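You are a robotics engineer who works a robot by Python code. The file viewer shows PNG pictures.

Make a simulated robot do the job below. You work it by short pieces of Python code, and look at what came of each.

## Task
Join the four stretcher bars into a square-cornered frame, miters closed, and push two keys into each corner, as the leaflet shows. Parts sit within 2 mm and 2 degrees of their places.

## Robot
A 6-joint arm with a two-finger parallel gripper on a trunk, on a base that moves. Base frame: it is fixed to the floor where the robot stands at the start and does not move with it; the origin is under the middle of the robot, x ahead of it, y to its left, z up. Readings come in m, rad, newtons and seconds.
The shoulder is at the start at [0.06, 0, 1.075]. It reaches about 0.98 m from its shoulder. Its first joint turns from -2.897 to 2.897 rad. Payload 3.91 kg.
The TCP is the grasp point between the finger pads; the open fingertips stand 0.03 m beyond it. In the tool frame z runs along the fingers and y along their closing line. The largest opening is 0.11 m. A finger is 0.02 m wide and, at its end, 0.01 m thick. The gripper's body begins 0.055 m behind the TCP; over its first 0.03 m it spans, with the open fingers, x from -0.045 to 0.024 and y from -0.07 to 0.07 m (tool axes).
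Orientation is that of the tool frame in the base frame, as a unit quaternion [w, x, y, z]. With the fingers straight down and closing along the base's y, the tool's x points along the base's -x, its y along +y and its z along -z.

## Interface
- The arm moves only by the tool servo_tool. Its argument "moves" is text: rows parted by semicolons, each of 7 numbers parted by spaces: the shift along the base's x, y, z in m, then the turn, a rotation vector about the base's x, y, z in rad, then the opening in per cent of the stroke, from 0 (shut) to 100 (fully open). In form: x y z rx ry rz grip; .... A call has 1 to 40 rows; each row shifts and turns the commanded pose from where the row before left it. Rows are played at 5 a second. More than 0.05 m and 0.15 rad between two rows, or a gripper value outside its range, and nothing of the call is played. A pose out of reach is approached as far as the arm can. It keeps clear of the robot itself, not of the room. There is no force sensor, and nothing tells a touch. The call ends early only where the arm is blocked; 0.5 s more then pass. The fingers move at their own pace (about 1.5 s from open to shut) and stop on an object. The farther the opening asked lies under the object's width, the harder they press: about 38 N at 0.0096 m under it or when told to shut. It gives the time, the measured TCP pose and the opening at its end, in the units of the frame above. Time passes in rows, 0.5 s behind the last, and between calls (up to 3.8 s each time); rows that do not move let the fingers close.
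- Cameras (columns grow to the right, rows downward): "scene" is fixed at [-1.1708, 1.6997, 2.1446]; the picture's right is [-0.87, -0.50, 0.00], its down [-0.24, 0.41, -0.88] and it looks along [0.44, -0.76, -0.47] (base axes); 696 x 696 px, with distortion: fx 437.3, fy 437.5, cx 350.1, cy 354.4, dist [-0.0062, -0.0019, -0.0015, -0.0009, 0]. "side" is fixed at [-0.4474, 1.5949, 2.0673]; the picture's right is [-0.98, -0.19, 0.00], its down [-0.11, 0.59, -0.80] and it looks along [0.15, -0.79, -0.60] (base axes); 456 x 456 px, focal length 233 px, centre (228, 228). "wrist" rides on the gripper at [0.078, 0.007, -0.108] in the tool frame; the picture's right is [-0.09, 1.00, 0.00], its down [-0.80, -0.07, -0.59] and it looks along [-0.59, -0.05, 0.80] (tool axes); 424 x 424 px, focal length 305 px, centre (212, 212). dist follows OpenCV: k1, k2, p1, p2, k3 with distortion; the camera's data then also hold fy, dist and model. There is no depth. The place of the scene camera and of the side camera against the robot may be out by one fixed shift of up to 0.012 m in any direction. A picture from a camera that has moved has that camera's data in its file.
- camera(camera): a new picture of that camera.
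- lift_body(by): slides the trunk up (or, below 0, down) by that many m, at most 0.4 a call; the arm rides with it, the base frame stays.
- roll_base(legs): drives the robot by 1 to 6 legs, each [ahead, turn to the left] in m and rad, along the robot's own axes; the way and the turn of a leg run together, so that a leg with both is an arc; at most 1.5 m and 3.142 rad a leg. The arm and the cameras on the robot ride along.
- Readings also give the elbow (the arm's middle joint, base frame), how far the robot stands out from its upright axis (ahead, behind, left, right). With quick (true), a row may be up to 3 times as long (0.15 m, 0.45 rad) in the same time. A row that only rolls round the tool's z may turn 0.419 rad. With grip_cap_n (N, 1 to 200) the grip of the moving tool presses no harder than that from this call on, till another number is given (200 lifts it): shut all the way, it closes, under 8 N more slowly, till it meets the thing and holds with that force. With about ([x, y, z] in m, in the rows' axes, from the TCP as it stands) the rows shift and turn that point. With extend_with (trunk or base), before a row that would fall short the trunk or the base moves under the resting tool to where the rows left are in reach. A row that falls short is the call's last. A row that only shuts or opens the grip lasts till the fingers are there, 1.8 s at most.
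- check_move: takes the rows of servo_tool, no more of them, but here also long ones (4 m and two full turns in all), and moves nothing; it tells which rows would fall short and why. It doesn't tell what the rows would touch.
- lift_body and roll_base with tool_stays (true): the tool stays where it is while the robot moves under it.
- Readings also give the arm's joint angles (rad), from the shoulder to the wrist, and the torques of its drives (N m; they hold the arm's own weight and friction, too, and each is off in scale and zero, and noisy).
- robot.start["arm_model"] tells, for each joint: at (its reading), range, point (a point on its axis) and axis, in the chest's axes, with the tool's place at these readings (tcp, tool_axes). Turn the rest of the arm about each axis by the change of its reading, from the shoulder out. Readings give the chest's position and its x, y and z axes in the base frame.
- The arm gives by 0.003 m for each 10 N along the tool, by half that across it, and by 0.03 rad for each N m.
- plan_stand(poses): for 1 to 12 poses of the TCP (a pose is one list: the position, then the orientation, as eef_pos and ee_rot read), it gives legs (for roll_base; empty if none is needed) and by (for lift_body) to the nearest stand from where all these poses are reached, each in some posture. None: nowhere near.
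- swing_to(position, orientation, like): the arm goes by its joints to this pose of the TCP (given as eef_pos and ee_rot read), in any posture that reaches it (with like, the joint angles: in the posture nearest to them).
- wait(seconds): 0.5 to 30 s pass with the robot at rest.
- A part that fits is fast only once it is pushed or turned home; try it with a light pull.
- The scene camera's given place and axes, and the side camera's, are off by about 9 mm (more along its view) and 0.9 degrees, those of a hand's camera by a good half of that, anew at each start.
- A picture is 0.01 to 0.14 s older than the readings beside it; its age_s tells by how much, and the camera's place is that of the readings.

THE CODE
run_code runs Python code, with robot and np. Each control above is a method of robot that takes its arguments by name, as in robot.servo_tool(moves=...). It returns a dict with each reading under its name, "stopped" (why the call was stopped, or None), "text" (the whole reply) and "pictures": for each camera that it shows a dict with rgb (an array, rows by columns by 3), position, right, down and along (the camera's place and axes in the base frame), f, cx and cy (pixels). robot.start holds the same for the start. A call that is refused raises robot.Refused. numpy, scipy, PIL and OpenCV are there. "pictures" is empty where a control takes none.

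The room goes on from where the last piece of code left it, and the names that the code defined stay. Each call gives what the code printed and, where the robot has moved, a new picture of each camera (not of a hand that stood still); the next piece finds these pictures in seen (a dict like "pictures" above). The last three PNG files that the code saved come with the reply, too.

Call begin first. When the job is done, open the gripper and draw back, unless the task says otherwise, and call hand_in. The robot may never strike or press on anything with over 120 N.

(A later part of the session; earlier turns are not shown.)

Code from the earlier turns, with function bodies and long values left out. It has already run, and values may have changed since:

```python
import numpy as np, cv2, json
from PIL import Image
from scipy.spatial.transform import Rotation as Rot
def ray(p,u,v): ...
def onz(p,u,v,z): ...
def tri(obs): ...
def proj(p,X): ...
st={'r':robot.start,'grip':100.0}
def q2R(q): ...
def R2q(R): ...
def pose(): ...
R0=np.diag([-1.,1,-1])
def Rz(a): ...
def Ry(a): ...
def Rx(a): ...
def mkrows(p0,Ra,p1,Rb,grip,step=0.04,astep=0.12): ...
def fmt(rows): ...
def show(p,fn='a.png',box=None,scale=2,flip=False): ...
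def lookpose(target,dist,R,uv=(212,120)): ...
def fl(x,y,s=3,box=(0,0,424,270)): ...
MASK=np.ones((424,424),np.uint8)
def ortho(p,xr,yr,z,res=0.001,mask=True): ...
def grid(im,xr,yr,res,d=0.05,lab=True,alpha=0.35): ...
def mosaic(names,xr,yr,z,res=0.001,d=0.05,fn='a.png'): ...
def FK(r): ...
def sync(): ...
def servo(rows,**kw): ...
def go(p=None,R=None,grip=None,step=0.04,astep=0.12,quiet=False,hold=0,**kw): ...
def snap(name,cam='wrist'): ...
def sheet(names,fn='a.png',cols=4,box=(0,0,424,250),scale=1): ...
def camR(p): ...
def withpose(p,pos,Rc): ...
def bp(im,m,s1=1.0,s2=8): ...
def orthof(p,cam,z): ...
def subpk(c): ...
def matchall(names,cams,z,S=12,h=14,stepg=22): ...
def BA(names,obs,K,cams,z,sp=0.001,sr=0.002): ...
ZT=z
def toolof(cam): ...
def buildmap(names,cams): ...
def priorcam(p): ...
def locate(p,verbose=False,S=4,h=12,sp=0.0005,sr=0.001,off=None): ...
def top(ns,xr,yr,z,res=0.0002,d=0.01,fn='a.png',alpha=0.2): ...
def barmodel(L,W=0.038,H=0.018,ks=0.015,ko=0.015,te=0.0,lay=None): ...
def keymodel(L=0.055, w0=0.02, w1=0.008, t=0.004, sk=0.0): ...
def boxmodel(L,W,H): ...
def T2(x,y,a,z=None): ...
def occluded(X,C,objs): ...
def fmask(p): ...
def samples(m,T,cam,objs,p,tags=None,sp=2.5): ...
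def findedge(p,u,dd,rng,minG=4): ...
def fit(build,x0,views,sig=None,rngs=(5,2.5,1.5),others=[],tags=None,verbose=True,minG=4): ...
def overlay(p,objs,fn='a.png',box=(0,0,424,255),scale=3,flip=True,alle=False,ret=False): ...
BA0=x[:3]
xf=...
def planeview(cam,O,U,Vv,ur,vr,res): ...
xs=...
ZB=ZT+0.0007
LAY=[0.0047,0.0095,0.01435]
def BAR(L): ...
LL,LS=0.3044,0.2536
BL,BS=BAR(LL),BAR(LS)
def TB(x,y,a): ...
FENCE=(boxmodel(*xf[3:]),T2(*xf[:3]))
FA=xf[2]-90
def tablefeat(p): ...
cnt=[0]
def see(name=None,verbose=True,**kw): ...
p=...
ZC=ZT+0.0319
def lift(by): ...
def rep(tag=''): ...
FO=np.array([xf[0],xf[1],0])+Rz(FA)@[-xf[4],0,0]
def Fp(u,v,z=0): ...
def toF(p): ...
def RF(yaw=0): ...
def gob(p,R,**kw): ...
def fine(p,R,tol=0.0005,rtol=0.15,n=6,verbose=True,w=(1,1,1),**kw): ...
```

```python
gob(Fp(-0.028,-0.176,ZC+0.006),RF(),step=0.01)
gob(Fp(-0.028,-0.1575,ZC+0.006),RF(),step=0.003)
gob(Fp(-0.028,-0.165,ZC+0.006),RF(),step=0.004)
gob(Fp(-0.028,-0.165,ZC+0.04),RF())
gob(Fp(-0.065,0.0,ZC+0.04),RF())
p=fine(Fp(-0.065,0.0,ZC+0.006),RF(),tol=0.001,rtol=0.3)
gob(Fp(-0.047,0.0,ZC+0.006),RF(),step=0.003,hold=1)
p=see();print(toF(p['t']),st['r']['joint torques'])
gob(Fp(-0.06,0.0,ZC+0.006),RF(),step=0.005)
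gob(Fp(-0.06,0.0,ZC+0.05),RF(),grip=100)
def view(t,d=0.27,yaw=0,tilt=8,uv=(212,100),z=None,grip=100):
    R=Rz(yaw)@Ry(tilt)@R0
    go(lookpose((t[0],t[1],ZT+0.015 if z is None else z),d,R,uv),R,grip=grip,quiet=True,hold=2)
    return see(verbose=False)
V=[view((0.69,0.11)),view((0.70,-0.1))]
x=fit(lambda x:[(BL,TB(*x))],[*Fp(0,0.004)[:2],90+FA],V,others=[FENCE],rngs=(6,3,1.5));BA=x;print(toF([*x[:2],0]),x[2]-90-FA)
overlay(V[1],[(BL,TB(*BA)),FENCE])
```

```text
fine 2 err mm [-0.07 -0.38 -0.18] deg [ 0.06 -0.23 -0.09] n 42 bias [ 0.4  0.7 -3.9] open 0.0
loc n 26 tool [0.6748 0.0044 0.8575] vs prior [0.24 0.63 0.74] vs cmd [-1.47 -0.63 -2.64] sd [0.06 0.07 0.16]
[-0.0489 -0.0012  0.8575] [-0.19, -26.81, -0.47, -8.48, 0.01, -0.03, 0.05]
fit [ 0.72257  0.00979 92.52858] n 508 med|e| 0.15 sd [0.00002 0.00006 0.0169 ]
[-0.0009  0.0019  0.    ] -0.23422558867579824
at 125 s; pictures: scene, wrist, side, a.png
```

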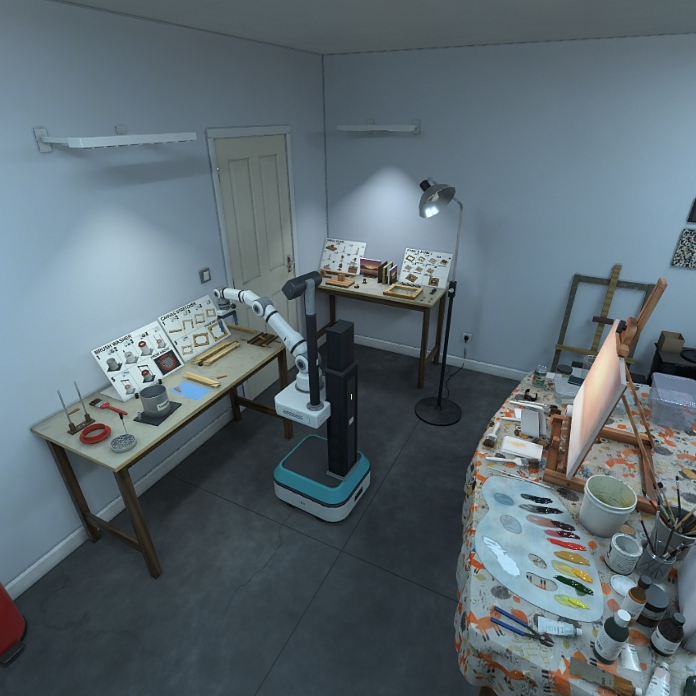

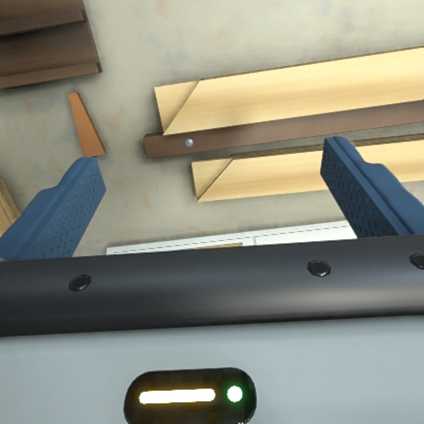

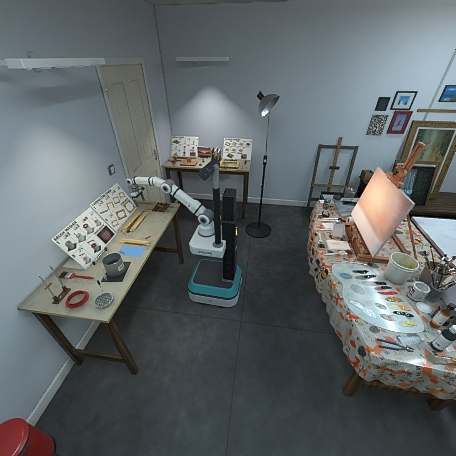

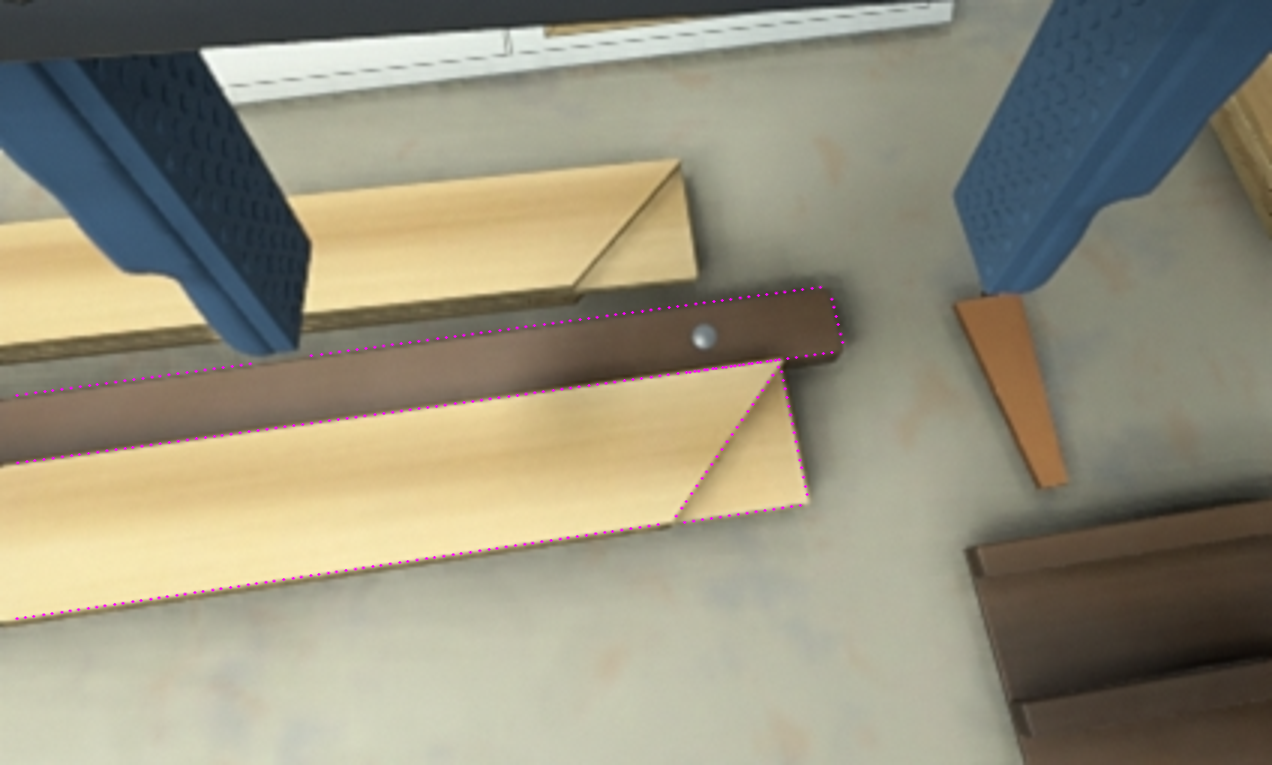

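```python
BB=xs[:3].copy()
def barpt(B,lx,ly=0.01905,z=0): return np.array([B[0],B[1],0])+Rz(B[2])@[lx,ly,0]+[0,0,z]
def setgrip(g,**kw):
    r=servo([[0]*6+[g]],**kw);return r['opening']
def pct(w): return w/0.11*100
R=Rz(BB[2])@R0
gob(barpt(BB,0,z=ZC+0.07),R,grip=pct(0.06))
p=fine(barpt(BB,0,z=ZC+0.03),R,tol=0.001,rtol=0.3)
x=fit(lambda x:[(BS,TB(*x))],BB,[p],sig=[0.001,0.001,1],rngs=(4,2,1.5))
p=fine(barpt(BB,0,z=ZC+0.0025),R,tol=0.0007,rtol=0.2)
print('open',setgrip(0));print(setgrip(0))
p=see()
x=fit(lambda x:[(BS,TB(*x))],BB,[p],sig=[0.001,0.001,1],rngs=(4,2,1.5));print('was',BB)
overlay(p,[(BS,TB(*x))])
```

```text
fine 2 err mm [ 0.75 -0.64 -0.09] deg [ 0.09 -0.03  0.13] n 25 bias [ 0.7  0.  -1.3] open 0.0601
fit [0.58965 0.27687 1.79372] n 191 med|e| 0.22 sd [0.001   0.00004 0.04582]
fine 4 err mm [ 0.62 -0.11 -0.42] deg [-0.15 -0.16 -0.15] n 11 bias [ 0.1  0.1 -0.8] open 0.0601
open 0.0373
0.0373
loc n 19 tool [0.5891 0.2957 0.8532] vs prior [ 0.62 -0.02 -0.11] vs cmd [ 0.09 -0.09 -0.29] sd [0.14 0.15 0.27]
fit [0.58966 0.27642 1.79426] n 154 med|e| 0.13 sd [0.001   0.00005 0.05297]
was [0.5896 0.2768 1.7132]
at 134 s; pictures: scene, wrist, side, a.png
```

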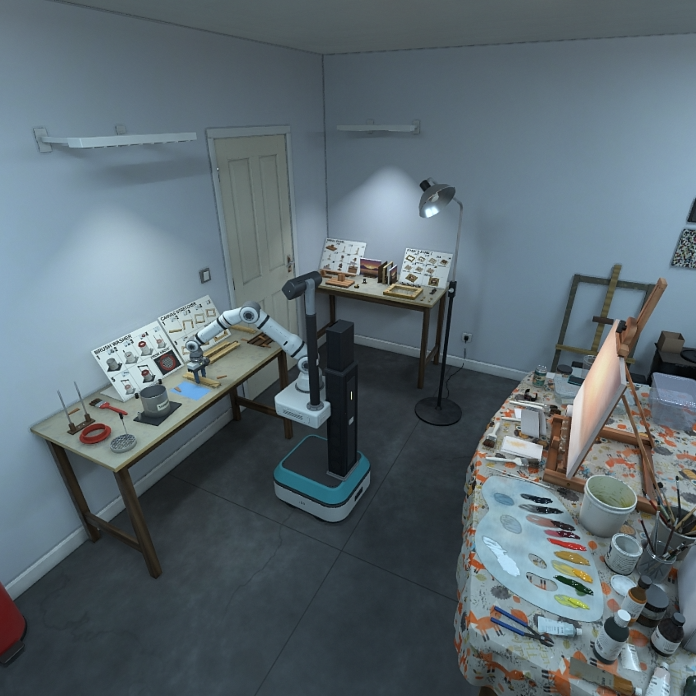

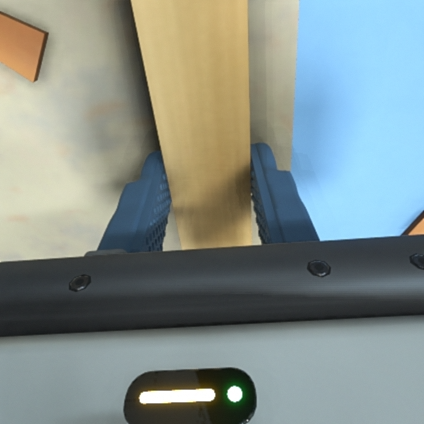

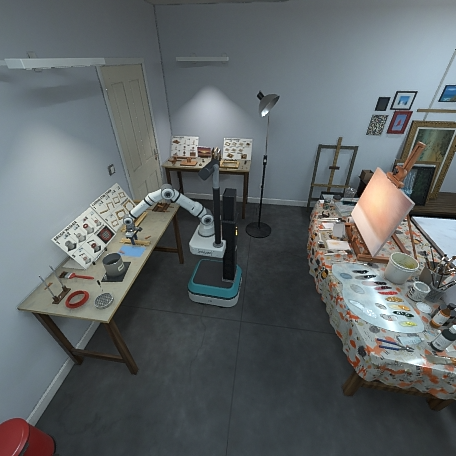

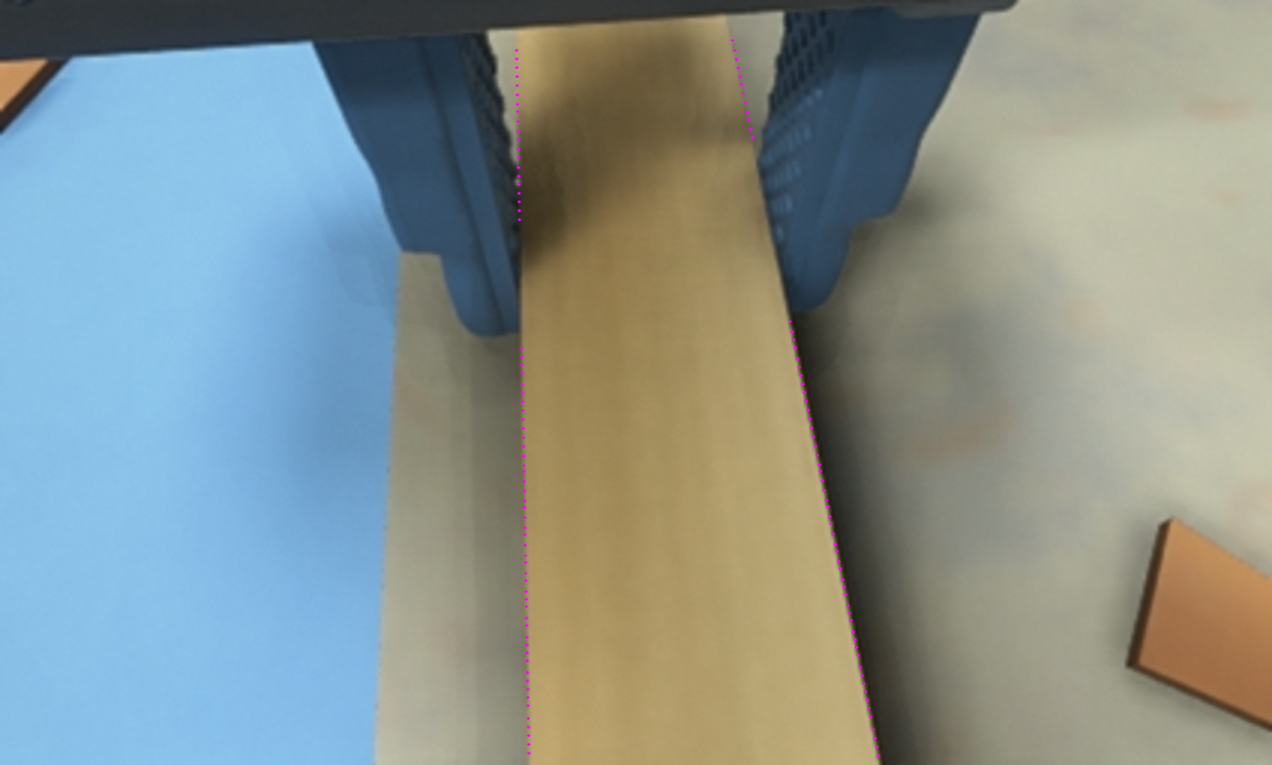

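```python
def inhand(p,T): return (p['Rt'].T@T[0],p['Rt'].T@(T[1]-p['t']))
def toolfor(G,T):
    R=T[0]@G[0].T;return T[1]-R@G[1],R
def held(p,G): return (p['Rt']@G[0],p['t']+p['Rt']@G[1])
G=inhand(p,TB(*x));print(G[1])
vA=toF([*BA[:2],0])[1]
def FB(u,v,a): return np.r_[Fp(u,v)[:2],FA+a]
tg=FB(-LS/2-0.044,vA-LL/2,0)
t,R=toolfor(G,TB(*tg));print(t)
go(st['cp']+[0,0,0.045],step=0.015,quiet=True)
gob(t+[0,0,0.045],R,step=0.03)
p=fine(t+[0,0,0.006],R,tol=0.0007)
overlay(p,[(BS,held(p,G))],'b.png')
gob(t+[0,0,-0.0005],R,step=0.003,hold=1)
setgrip(pct(0.052));go(st['cp']+[0,0,0.05],quiet=True);setgrip(100)
V=[view((0.67,-0.125),0.25),view((0.50,-0.12),0.25)]
x=fit(lambda x:[(BL,TB(*x[:3])),(BS,TB(*x[3:]))],np.r_[BA,tg],V,others=[FENCE],rngs=(5,3,1.5));BA=x[:3];BB=x[3:]
def inF(B): return np.r_[toF([*B[:2],0])[:2]*1000,B[2]-FA].round(2)
print(inF(BA),inF(BB),inF(tg))
overlay(V[0],[(BL,TB(*BA)),(BS,TB(*BB)),FENCE])
```

```text
[ 0.0001 -0.0192  0.0343]
[ 0.5593 -0.1312  0.8532]
fine 6 err mm [ 0.07 -0.77 -0.36] deg [0.16 0.21 0.06] n 39 bias [ 0.  -1.5 -1.8] open 0.0373
fit [ 0.72262  0.0096  92.59199  0.55996 -0.15037  2.76825] n 555 med|e| 0.07 sd [0.00005 0.00009 0.0368  0.00006 0.00002 0.01787]
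[-0.83  1.67 89.83] [-171.01 -150.28    0.01] [-170.8  -150.35    0.  ]
at 149 s; pictures: scene, wrist, side, b.png, a.png
```

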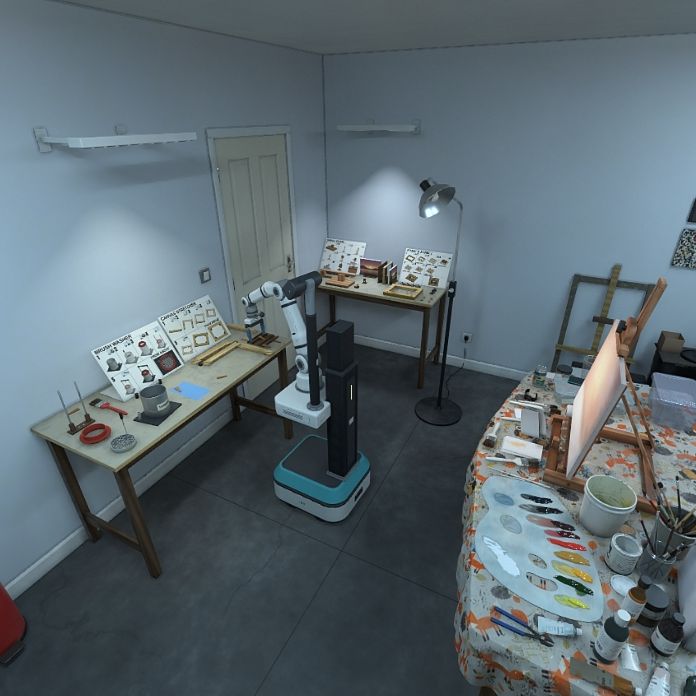

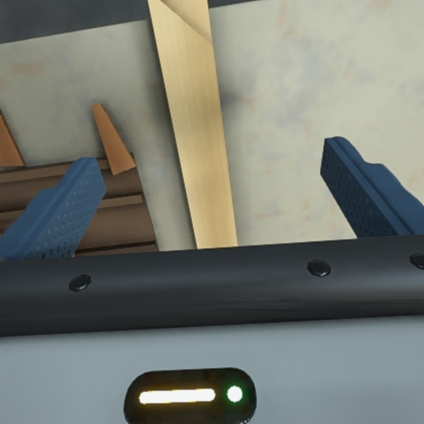

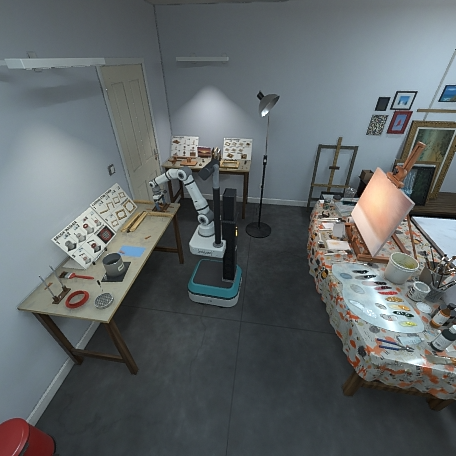

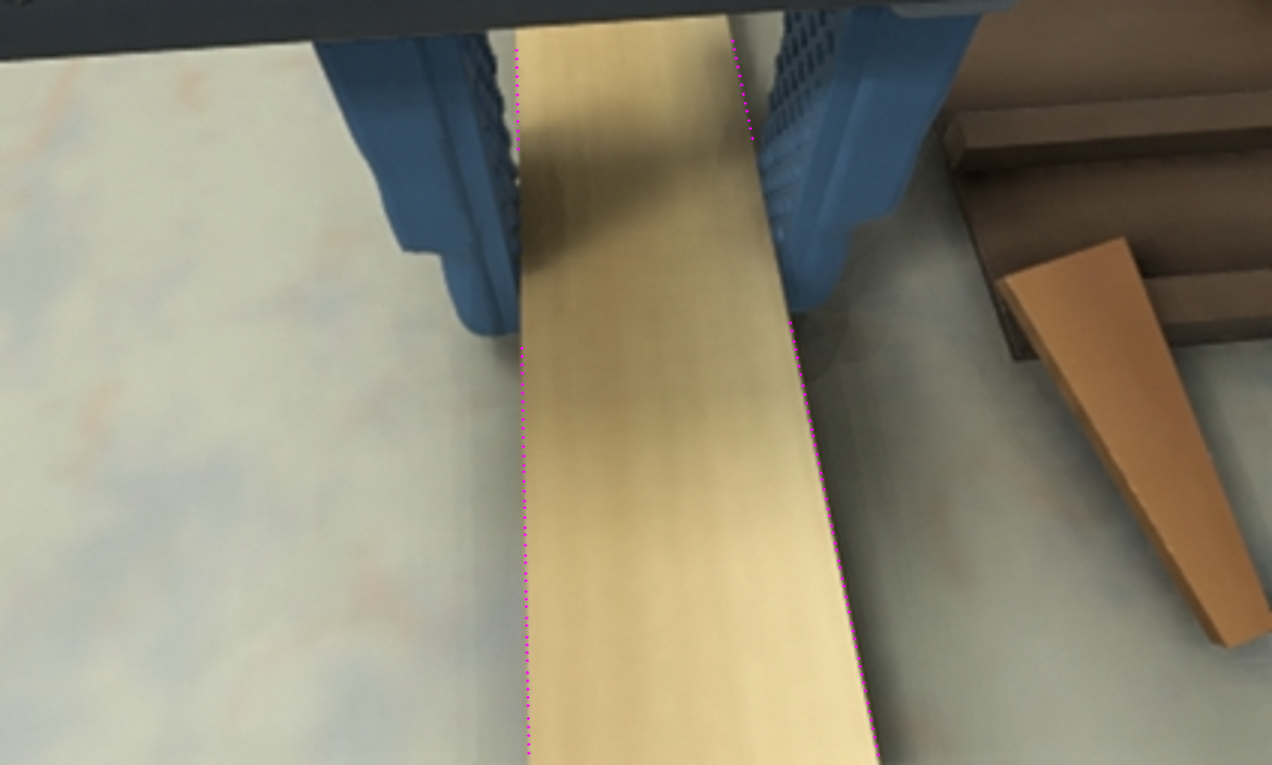

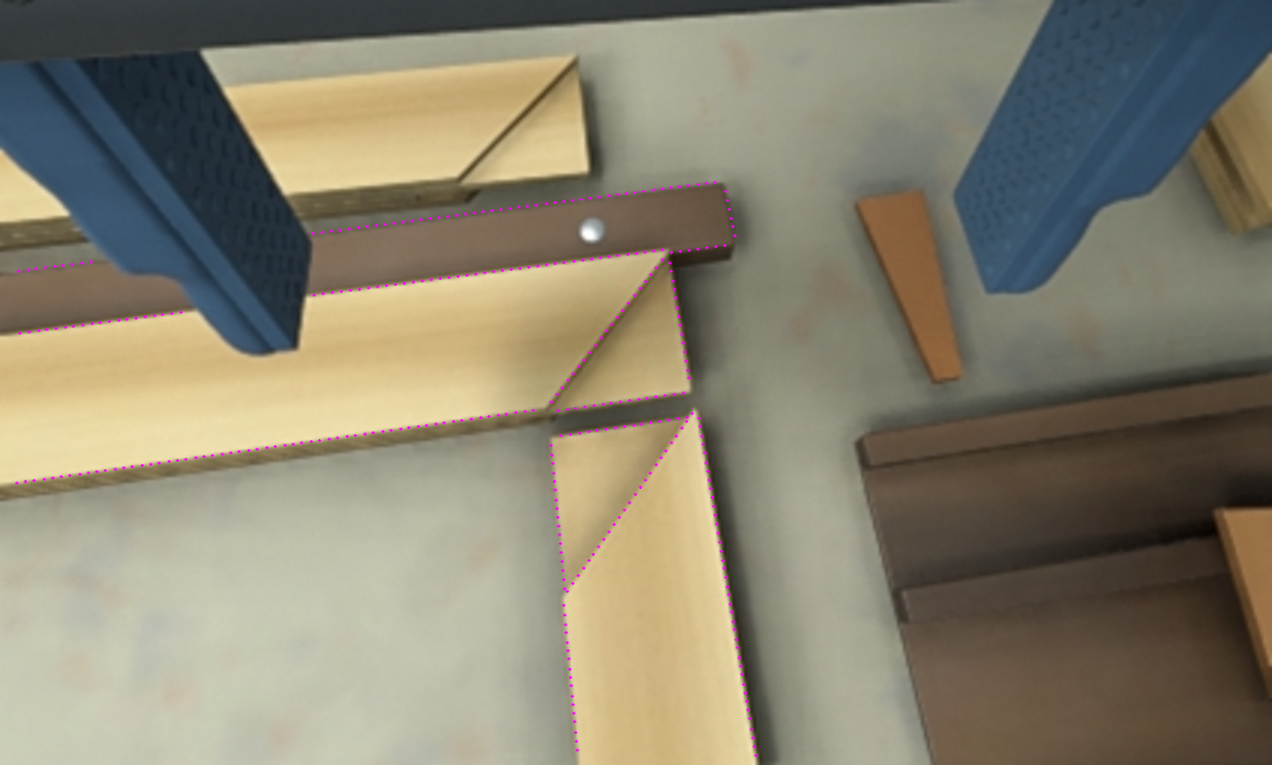

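```python
def tq(): return np.array(st['r']['joint torques'])[[0,1,3,4,5,6]]
def graspbar(B,M,lx,flip=False,w=0.052,h=0.003):
    R=Rz(B[2]+(180 if flip else 0))@R0
    gob(barpt(B,lx,z=ZC+0.06),R,grip=pct(w))
    fine(barpt(B,lx,z=ZC+0.025),R,tol=0.001,rtol=0.2,n=4)
    fine(barpt(B,lx,z=ZC+h),R,tol=0.0005,rtol=0.15)
    setgrip(0);print('open',setgrip(0))
    p=see(verbose=False)
    x=fit(lambda x:[(M,TB(*x))],B,[p],sig=[0.0005,0.0005,1],rngs=(3,2,1.5))
    print('moved by',inF(x)-inF(B))
    return inhand(p,TB(*x))
G=graspbar(BB,BS,LS/2-0.062)
def slide(G,tg,press=0.0015,step=0.002,lat=1,corr=True):
    t,R=toolfor(G,TB(*tg))
    gob(t-[0,0,press],R,step=step,hold=1)
    p=see(verbose=False);e=Rz(FA).T@(p['t']-t);er=Rot.from_matrix(p['Rt']@R.T).as_rotvec()
    print('goal',inF(tg),'err',(e*1000).round(2),'rot',np.degrees(er).round(2),'n',p['nm'],'tq',tq())
    if corr:
        d=np.zeros(3);d[lat]=e[lat]*0.6;st['bias']=st['bias']+Rz(FA)@d;st['rb']=st['rb']+np.array([0,0,er[2]*0.6])
    return p,e
vA=inF(BA)[1]/1000
for gap in (0.043,0.041,0.036,0.030):
    p,e=slide(G,FB(-LS/2-gap,vA-LL/2,0))
    if e[0]<-0.002: break
overlay(p,[(BS,held(p,G)),(BL,TB(*BA))])
```

```text
fine 2 err mm [ 0.22 -0.16 -0.07] deg [ 0.16  0.09 -0.1 ] n 34 bias [-1.8 -0.3 -3.8] open 0.0519
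fine 6 err mm [-0.95  0.19  0.03] deg [-0.27 -0.17 -0.04] n 21 bias [-1.5 -0.1 -2.4] open 0.0519
open 0.0374
fit [ 0.55991 -0.15016  2.64834] n 154 med|e| 0.18 sd [0.00021 0.00004 0.05344]
moved by [-0.04  0.21 -0.12]
goal [-169.8  -150.53    0.  ] err [0.25 0.22 0.05] rot [ 0.07  0.06 -0.06] n 25 tq [  0.39 -23.69  -7.08  -0.14  -0.24   0.  ]
goal [-167.8  -150.53    0.  ] err [ 0.41 -0.4  -0.08] rot [0.06 0.13 0.26] n 25 tq [  0.08 -23.62  -7.1   -0.03  -0.19  -0.04]
goal [-162.8  -150.53    0.  ] err [ 1.5  -0.01 -0.22] rot [ 0.21  0.01 -0.03] n 22 tq [ -0.66 -23.49  -7.61  -0.08   0.06   0.08]
goal [-156.8  -150.53    0.  ] err [ 0.66 -0.9  -0.28] rot [ 0.2  -0.02 -0.05] n 23 tq [  0.   -22.29  -7.09  -0.05  -0.33   0.  ]
at 160 s; pictures: scene, wrist, side, a.png
```

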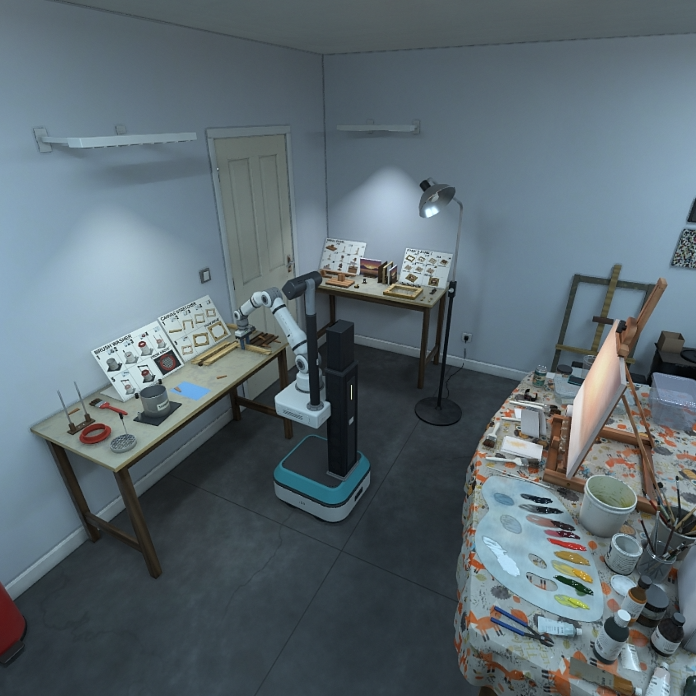

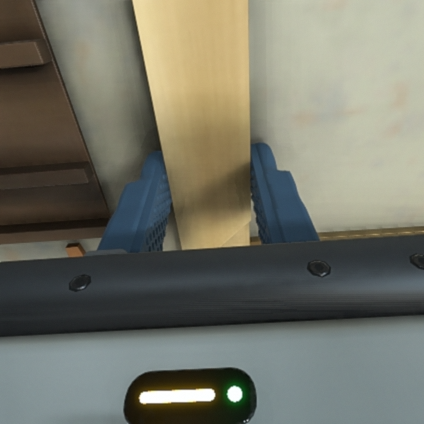

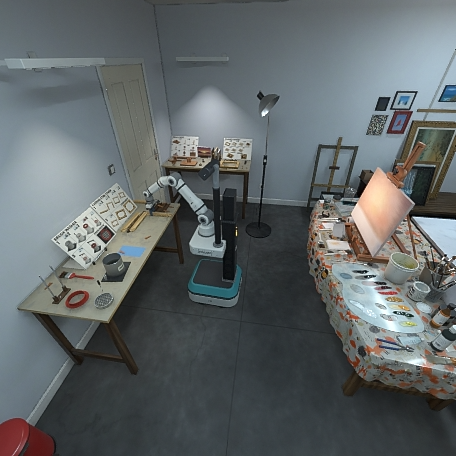

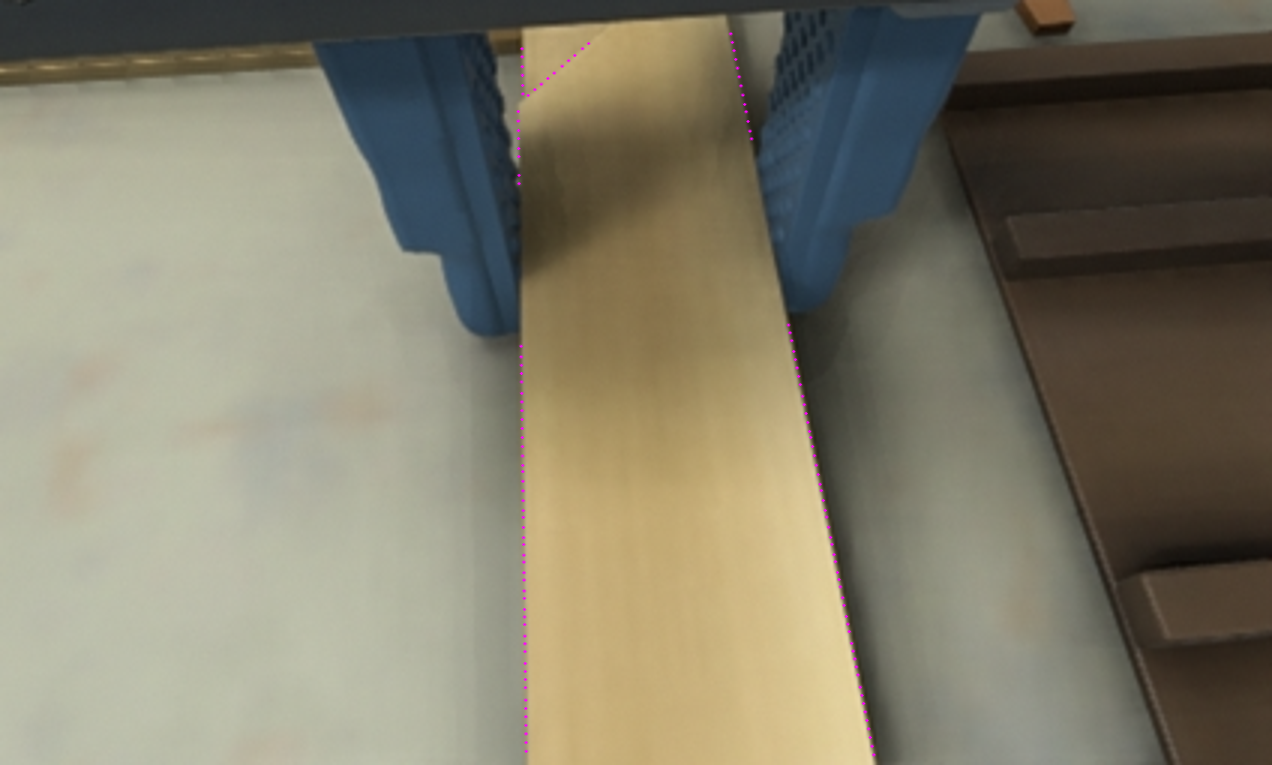

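```python
for gap in (0.020,0.012,0.007,0.004,0.002):
    p,e=slide(G,FB(-LS/2-gap,vA-LL/2,0))
    if e[0]<-0.002: break
overlay(p,[(BS,held(p,G)),(BL,TB(*BA))],box=(100,130,330,255),scale=5,alle=True)
```

```text
goal [-146.8  -150.53    0.  ] err [ 1.2   0.62 -0.15] rot [ 0.18 -0.06 -0.05] n 19 tq [ -0.22 -23.61  -6.86   0.11  -0.52   0.  ]
goal [-138.8  -150.53    0.  ] err [ 1.1   0.62 -0.18] rot [ 0.13 -0.12 -0.13] n 16 tq [ -0.55 -23.    -7.39   0.2   -0.29  -0.03]
goal [-133.8  -150.53    0.  ] err [ 2.25 -0.2  -0.16] rot [ 0.21 -0.11 -0.07] n 11 tq [  0.4  -24.72  -7.86  -0.11   0.01   0.03]
goal [-130.8  -150.53    0.  ] err [ 1.54 -0.69 -0.41] rot [ 0.27 -0.11  0.47] n 12 tq [ -0.05 -25.72  -7.51   0.03  -0.3   -0.05]
goal [-128.8  -150.53    0.  ] err [ 1.16 -0.58 -0.05] rot [ 0.04 -0.18  0.1 ] n 12 tq [ -0.97 -24.78  -7.62   0.25   0.12   0.04]
at 165 s; pictures: scene, wrist, side, a.png
```

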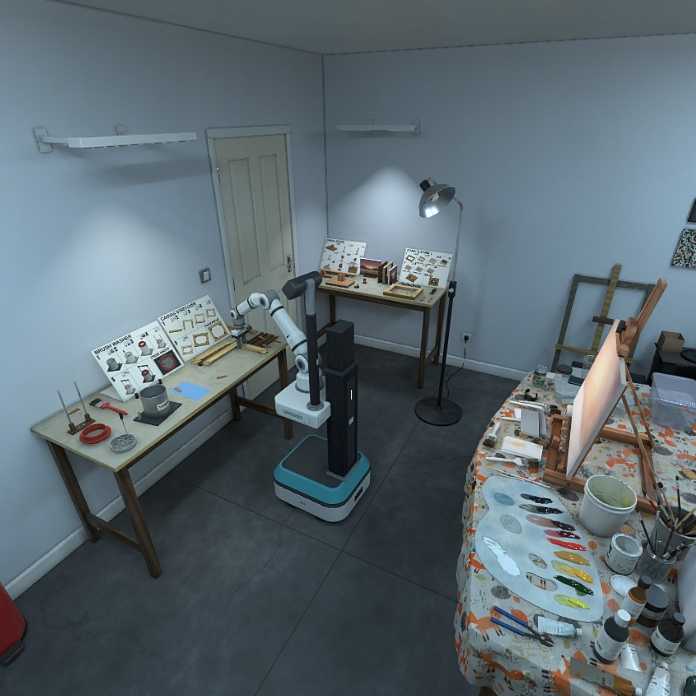

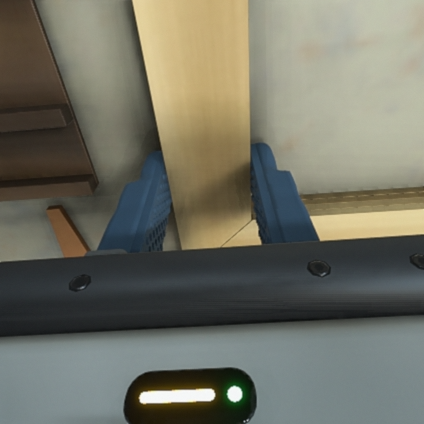

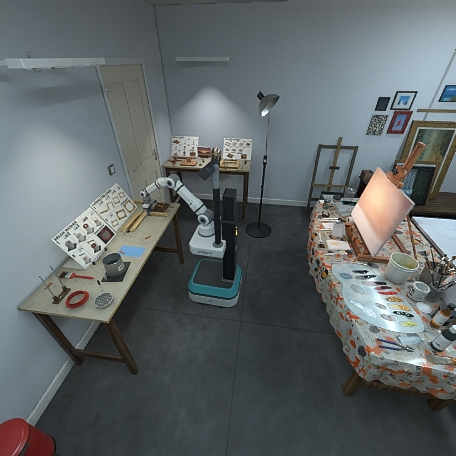

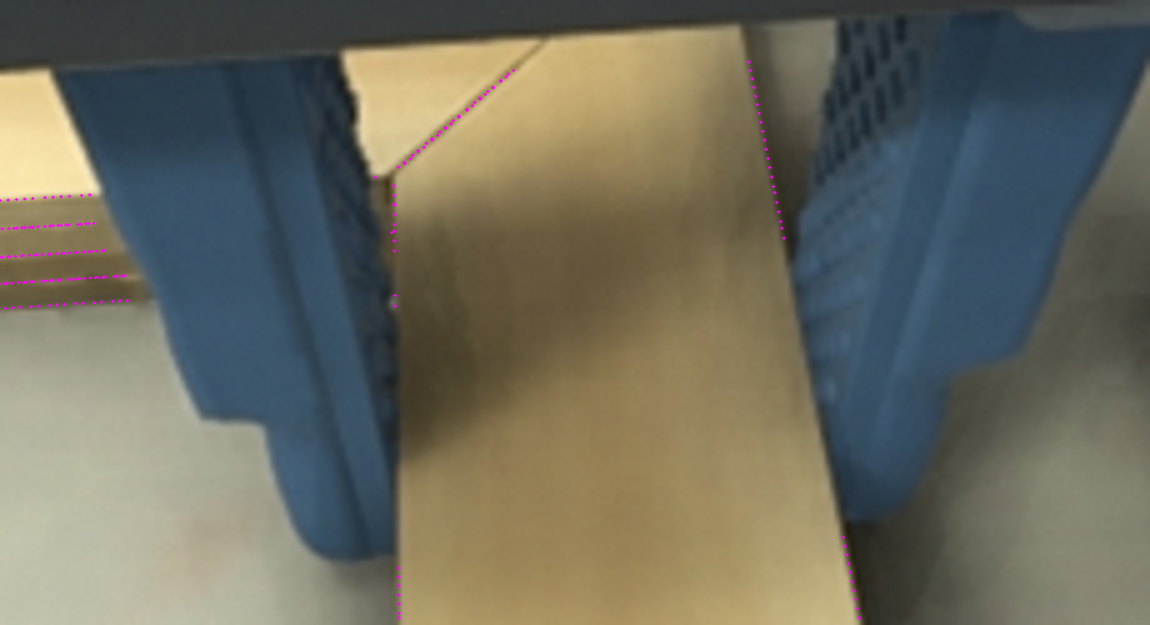

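```python
ims=[]
for gap in (0.0005,-0.001):
    p,e=slide(G,FB(-LS/2-gap,vA-LL/2,0))
    ims.append(overlay(p,[],box=(170,170,424,255),scale=5,ret=True))
Image.fromarray(np.vstack([np.array(i) for i in ims])).save('a.png')
```

```text
goal [-127.3  -150.53    0.  ] err [ 0.05 -0.39 -0.09] rot [ 0.15 -0.09 -0.33] n 11 tq [ -1.38 -24.87  -8.56   0.39  -0.52  -0.06]
goal [-125.8  -150.53    0.  ] err [-1.21  0.2  -0.13] rot [-0.01 -0.08 -0.48] n 11 tq [ -3.31 -23.47  -9.24   0.64  -1.22  -0.37]
at 166 s; pictures: scene, wrist, side, a.png
```

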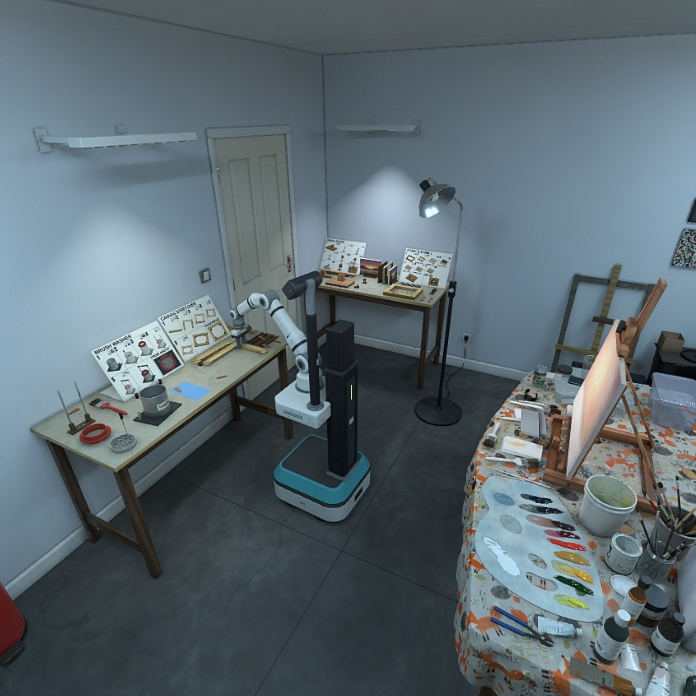

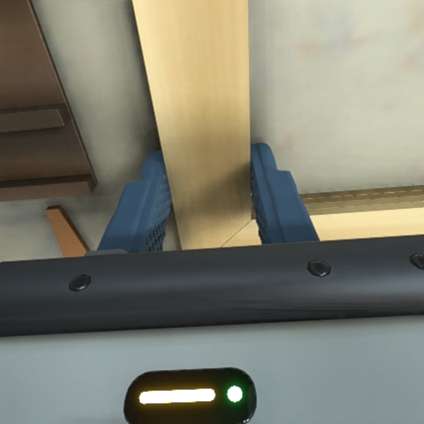

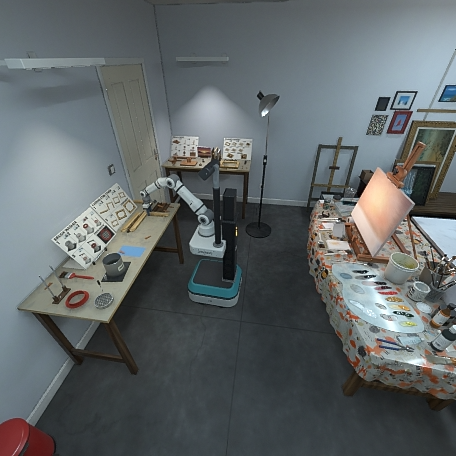

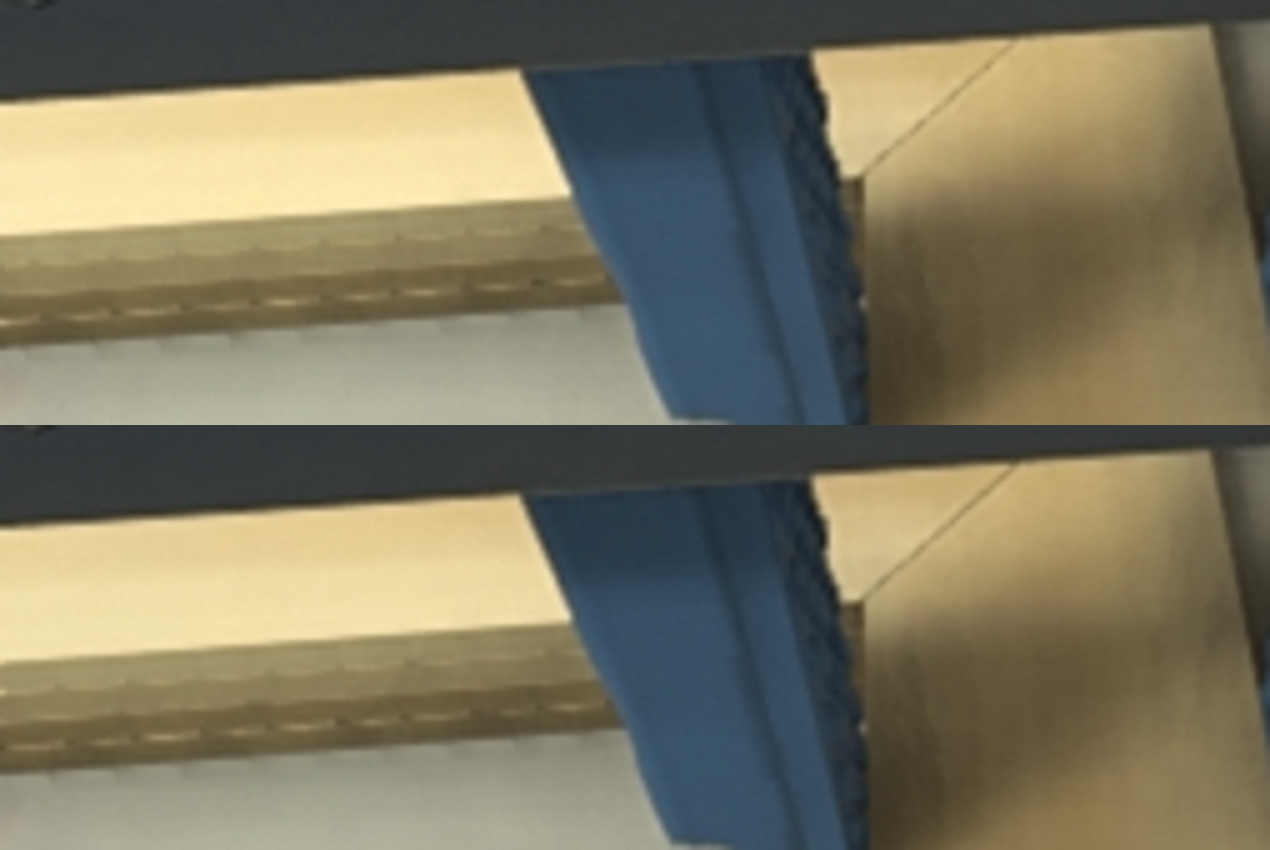

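```python
ims=[]
for gap in (-0.0025,0.002,0.006):
    p,e=slide(G,FB(-LS/2-gap,vA-LL/2,0),corr=False)
    ims.append(overlay(p,[],box=(170,170,424,255),scale=4,ret=True))
Image.fromarray(np.vstack([np.array(i) for i in ims])).save('a.png')
```

```text
goal [-124.3  -150.53    0.  ] err [-2.57  0.18 -0.33] rot [-0.    0.28 -0.52] n 11 tq [ -3.91 -25.2  -11.72   1.03  -1.93  -0.21]
goal [-128.8  -150.53    0.  ] err [ 1.87  0.38 -0.71] rot [ 0.12  0.09 -0.11] n 11 tq [ -0.55 -24.66  -7.38   0.1    0.04  -0.15]
goal [-132.8  -150.53    0.  ] err [ 1.6   0.8  -0.18] rot [ 0.12 -0.07  0.26] n 12 tq [  0.38 -26.5   -7.56  -0.03  -0.13  -0.04]
at 169 s; pictures: scene, wrist, side, a.png
```

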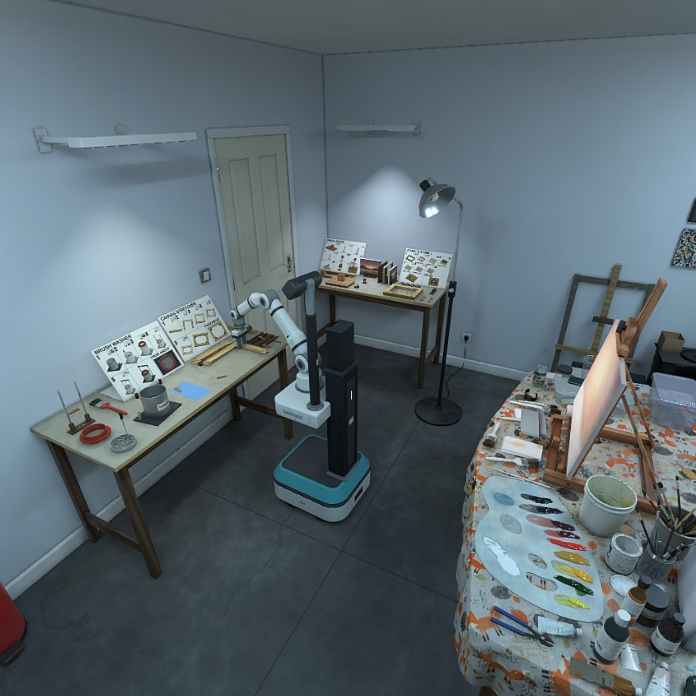

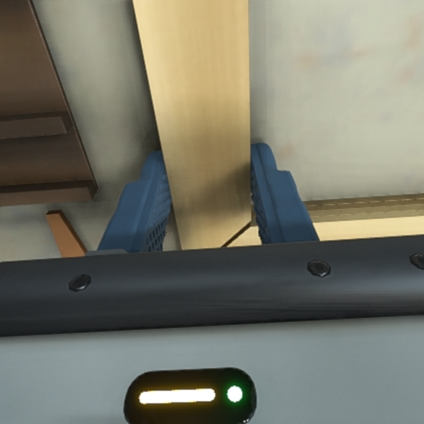

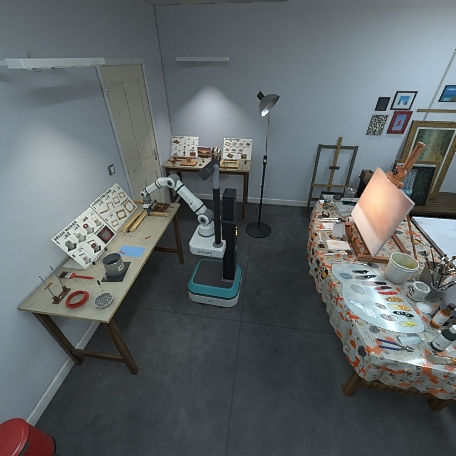

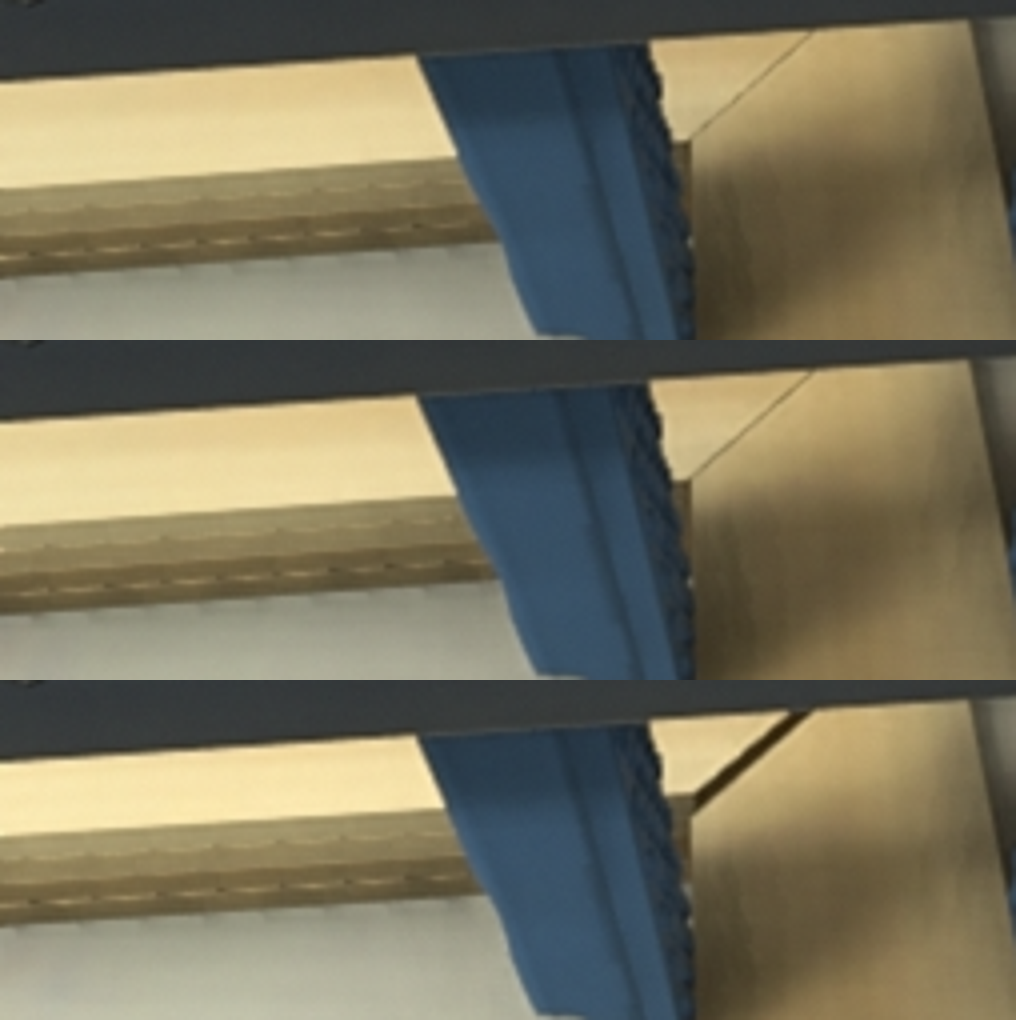

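```python
ims=[]
st['bias']=st['bias']+Rz(FA)@[0.0016,0.0003,0]
for gap in (0.001,-0.002,-0.004,-0.006,-0.008):
    p,e=slide(G,FB(-LS/2-gap,vA-LL/2,0),corr=False)
    ims.append(overlay(p,[],box=(170,190,350,250),scale=5,ret=True))
Image.fromarray(np.vstack([np.array(i) for i in ims])).save('a.png')
```

```text
goal [-127.8  -150.53    0.  ] err [-1.36 -0.32 -0.36] rot [0.12 0.04 0.25] n 12 tq [  0.02 -24.92  -8.17  -0.12  -0.07   0.04]
goal [-124.8  -150.53    0.  ] err [-2.25 -0.45 -0.33] rot [0.16 0.1  0.08] n 12 tq [ -1.45 -25.44  -8.54   0.26  -0.61  -0.02]
goal [-122.8  -150.53    0.  ] err [-4.1  -0.17 -0.31] rot [ 0.05  0.23 -0.11] n 11 tq [ -1.73 -25.59 -10.12   0.28  -1.31  -0.15]
goal [-120.8  -150.53    0.  ] err [-5.81 -0.04 -0.42] rot [ 0.18  0.53 -0.22] n 11 tq [ -2.32 -24.78 -12.22   0.68  -2.3   -0.3 ]
goal [-118.8  -150.53    0.  ] err [-7.45  0.01 -0.43] rot [ 0.06  1.05 -0.24] n 11 tq [ -3.28 -26.68 -15.36   0.91  -3.45  -0.19]
at 172 s; pictures: scene, wrist, side, a.png
```

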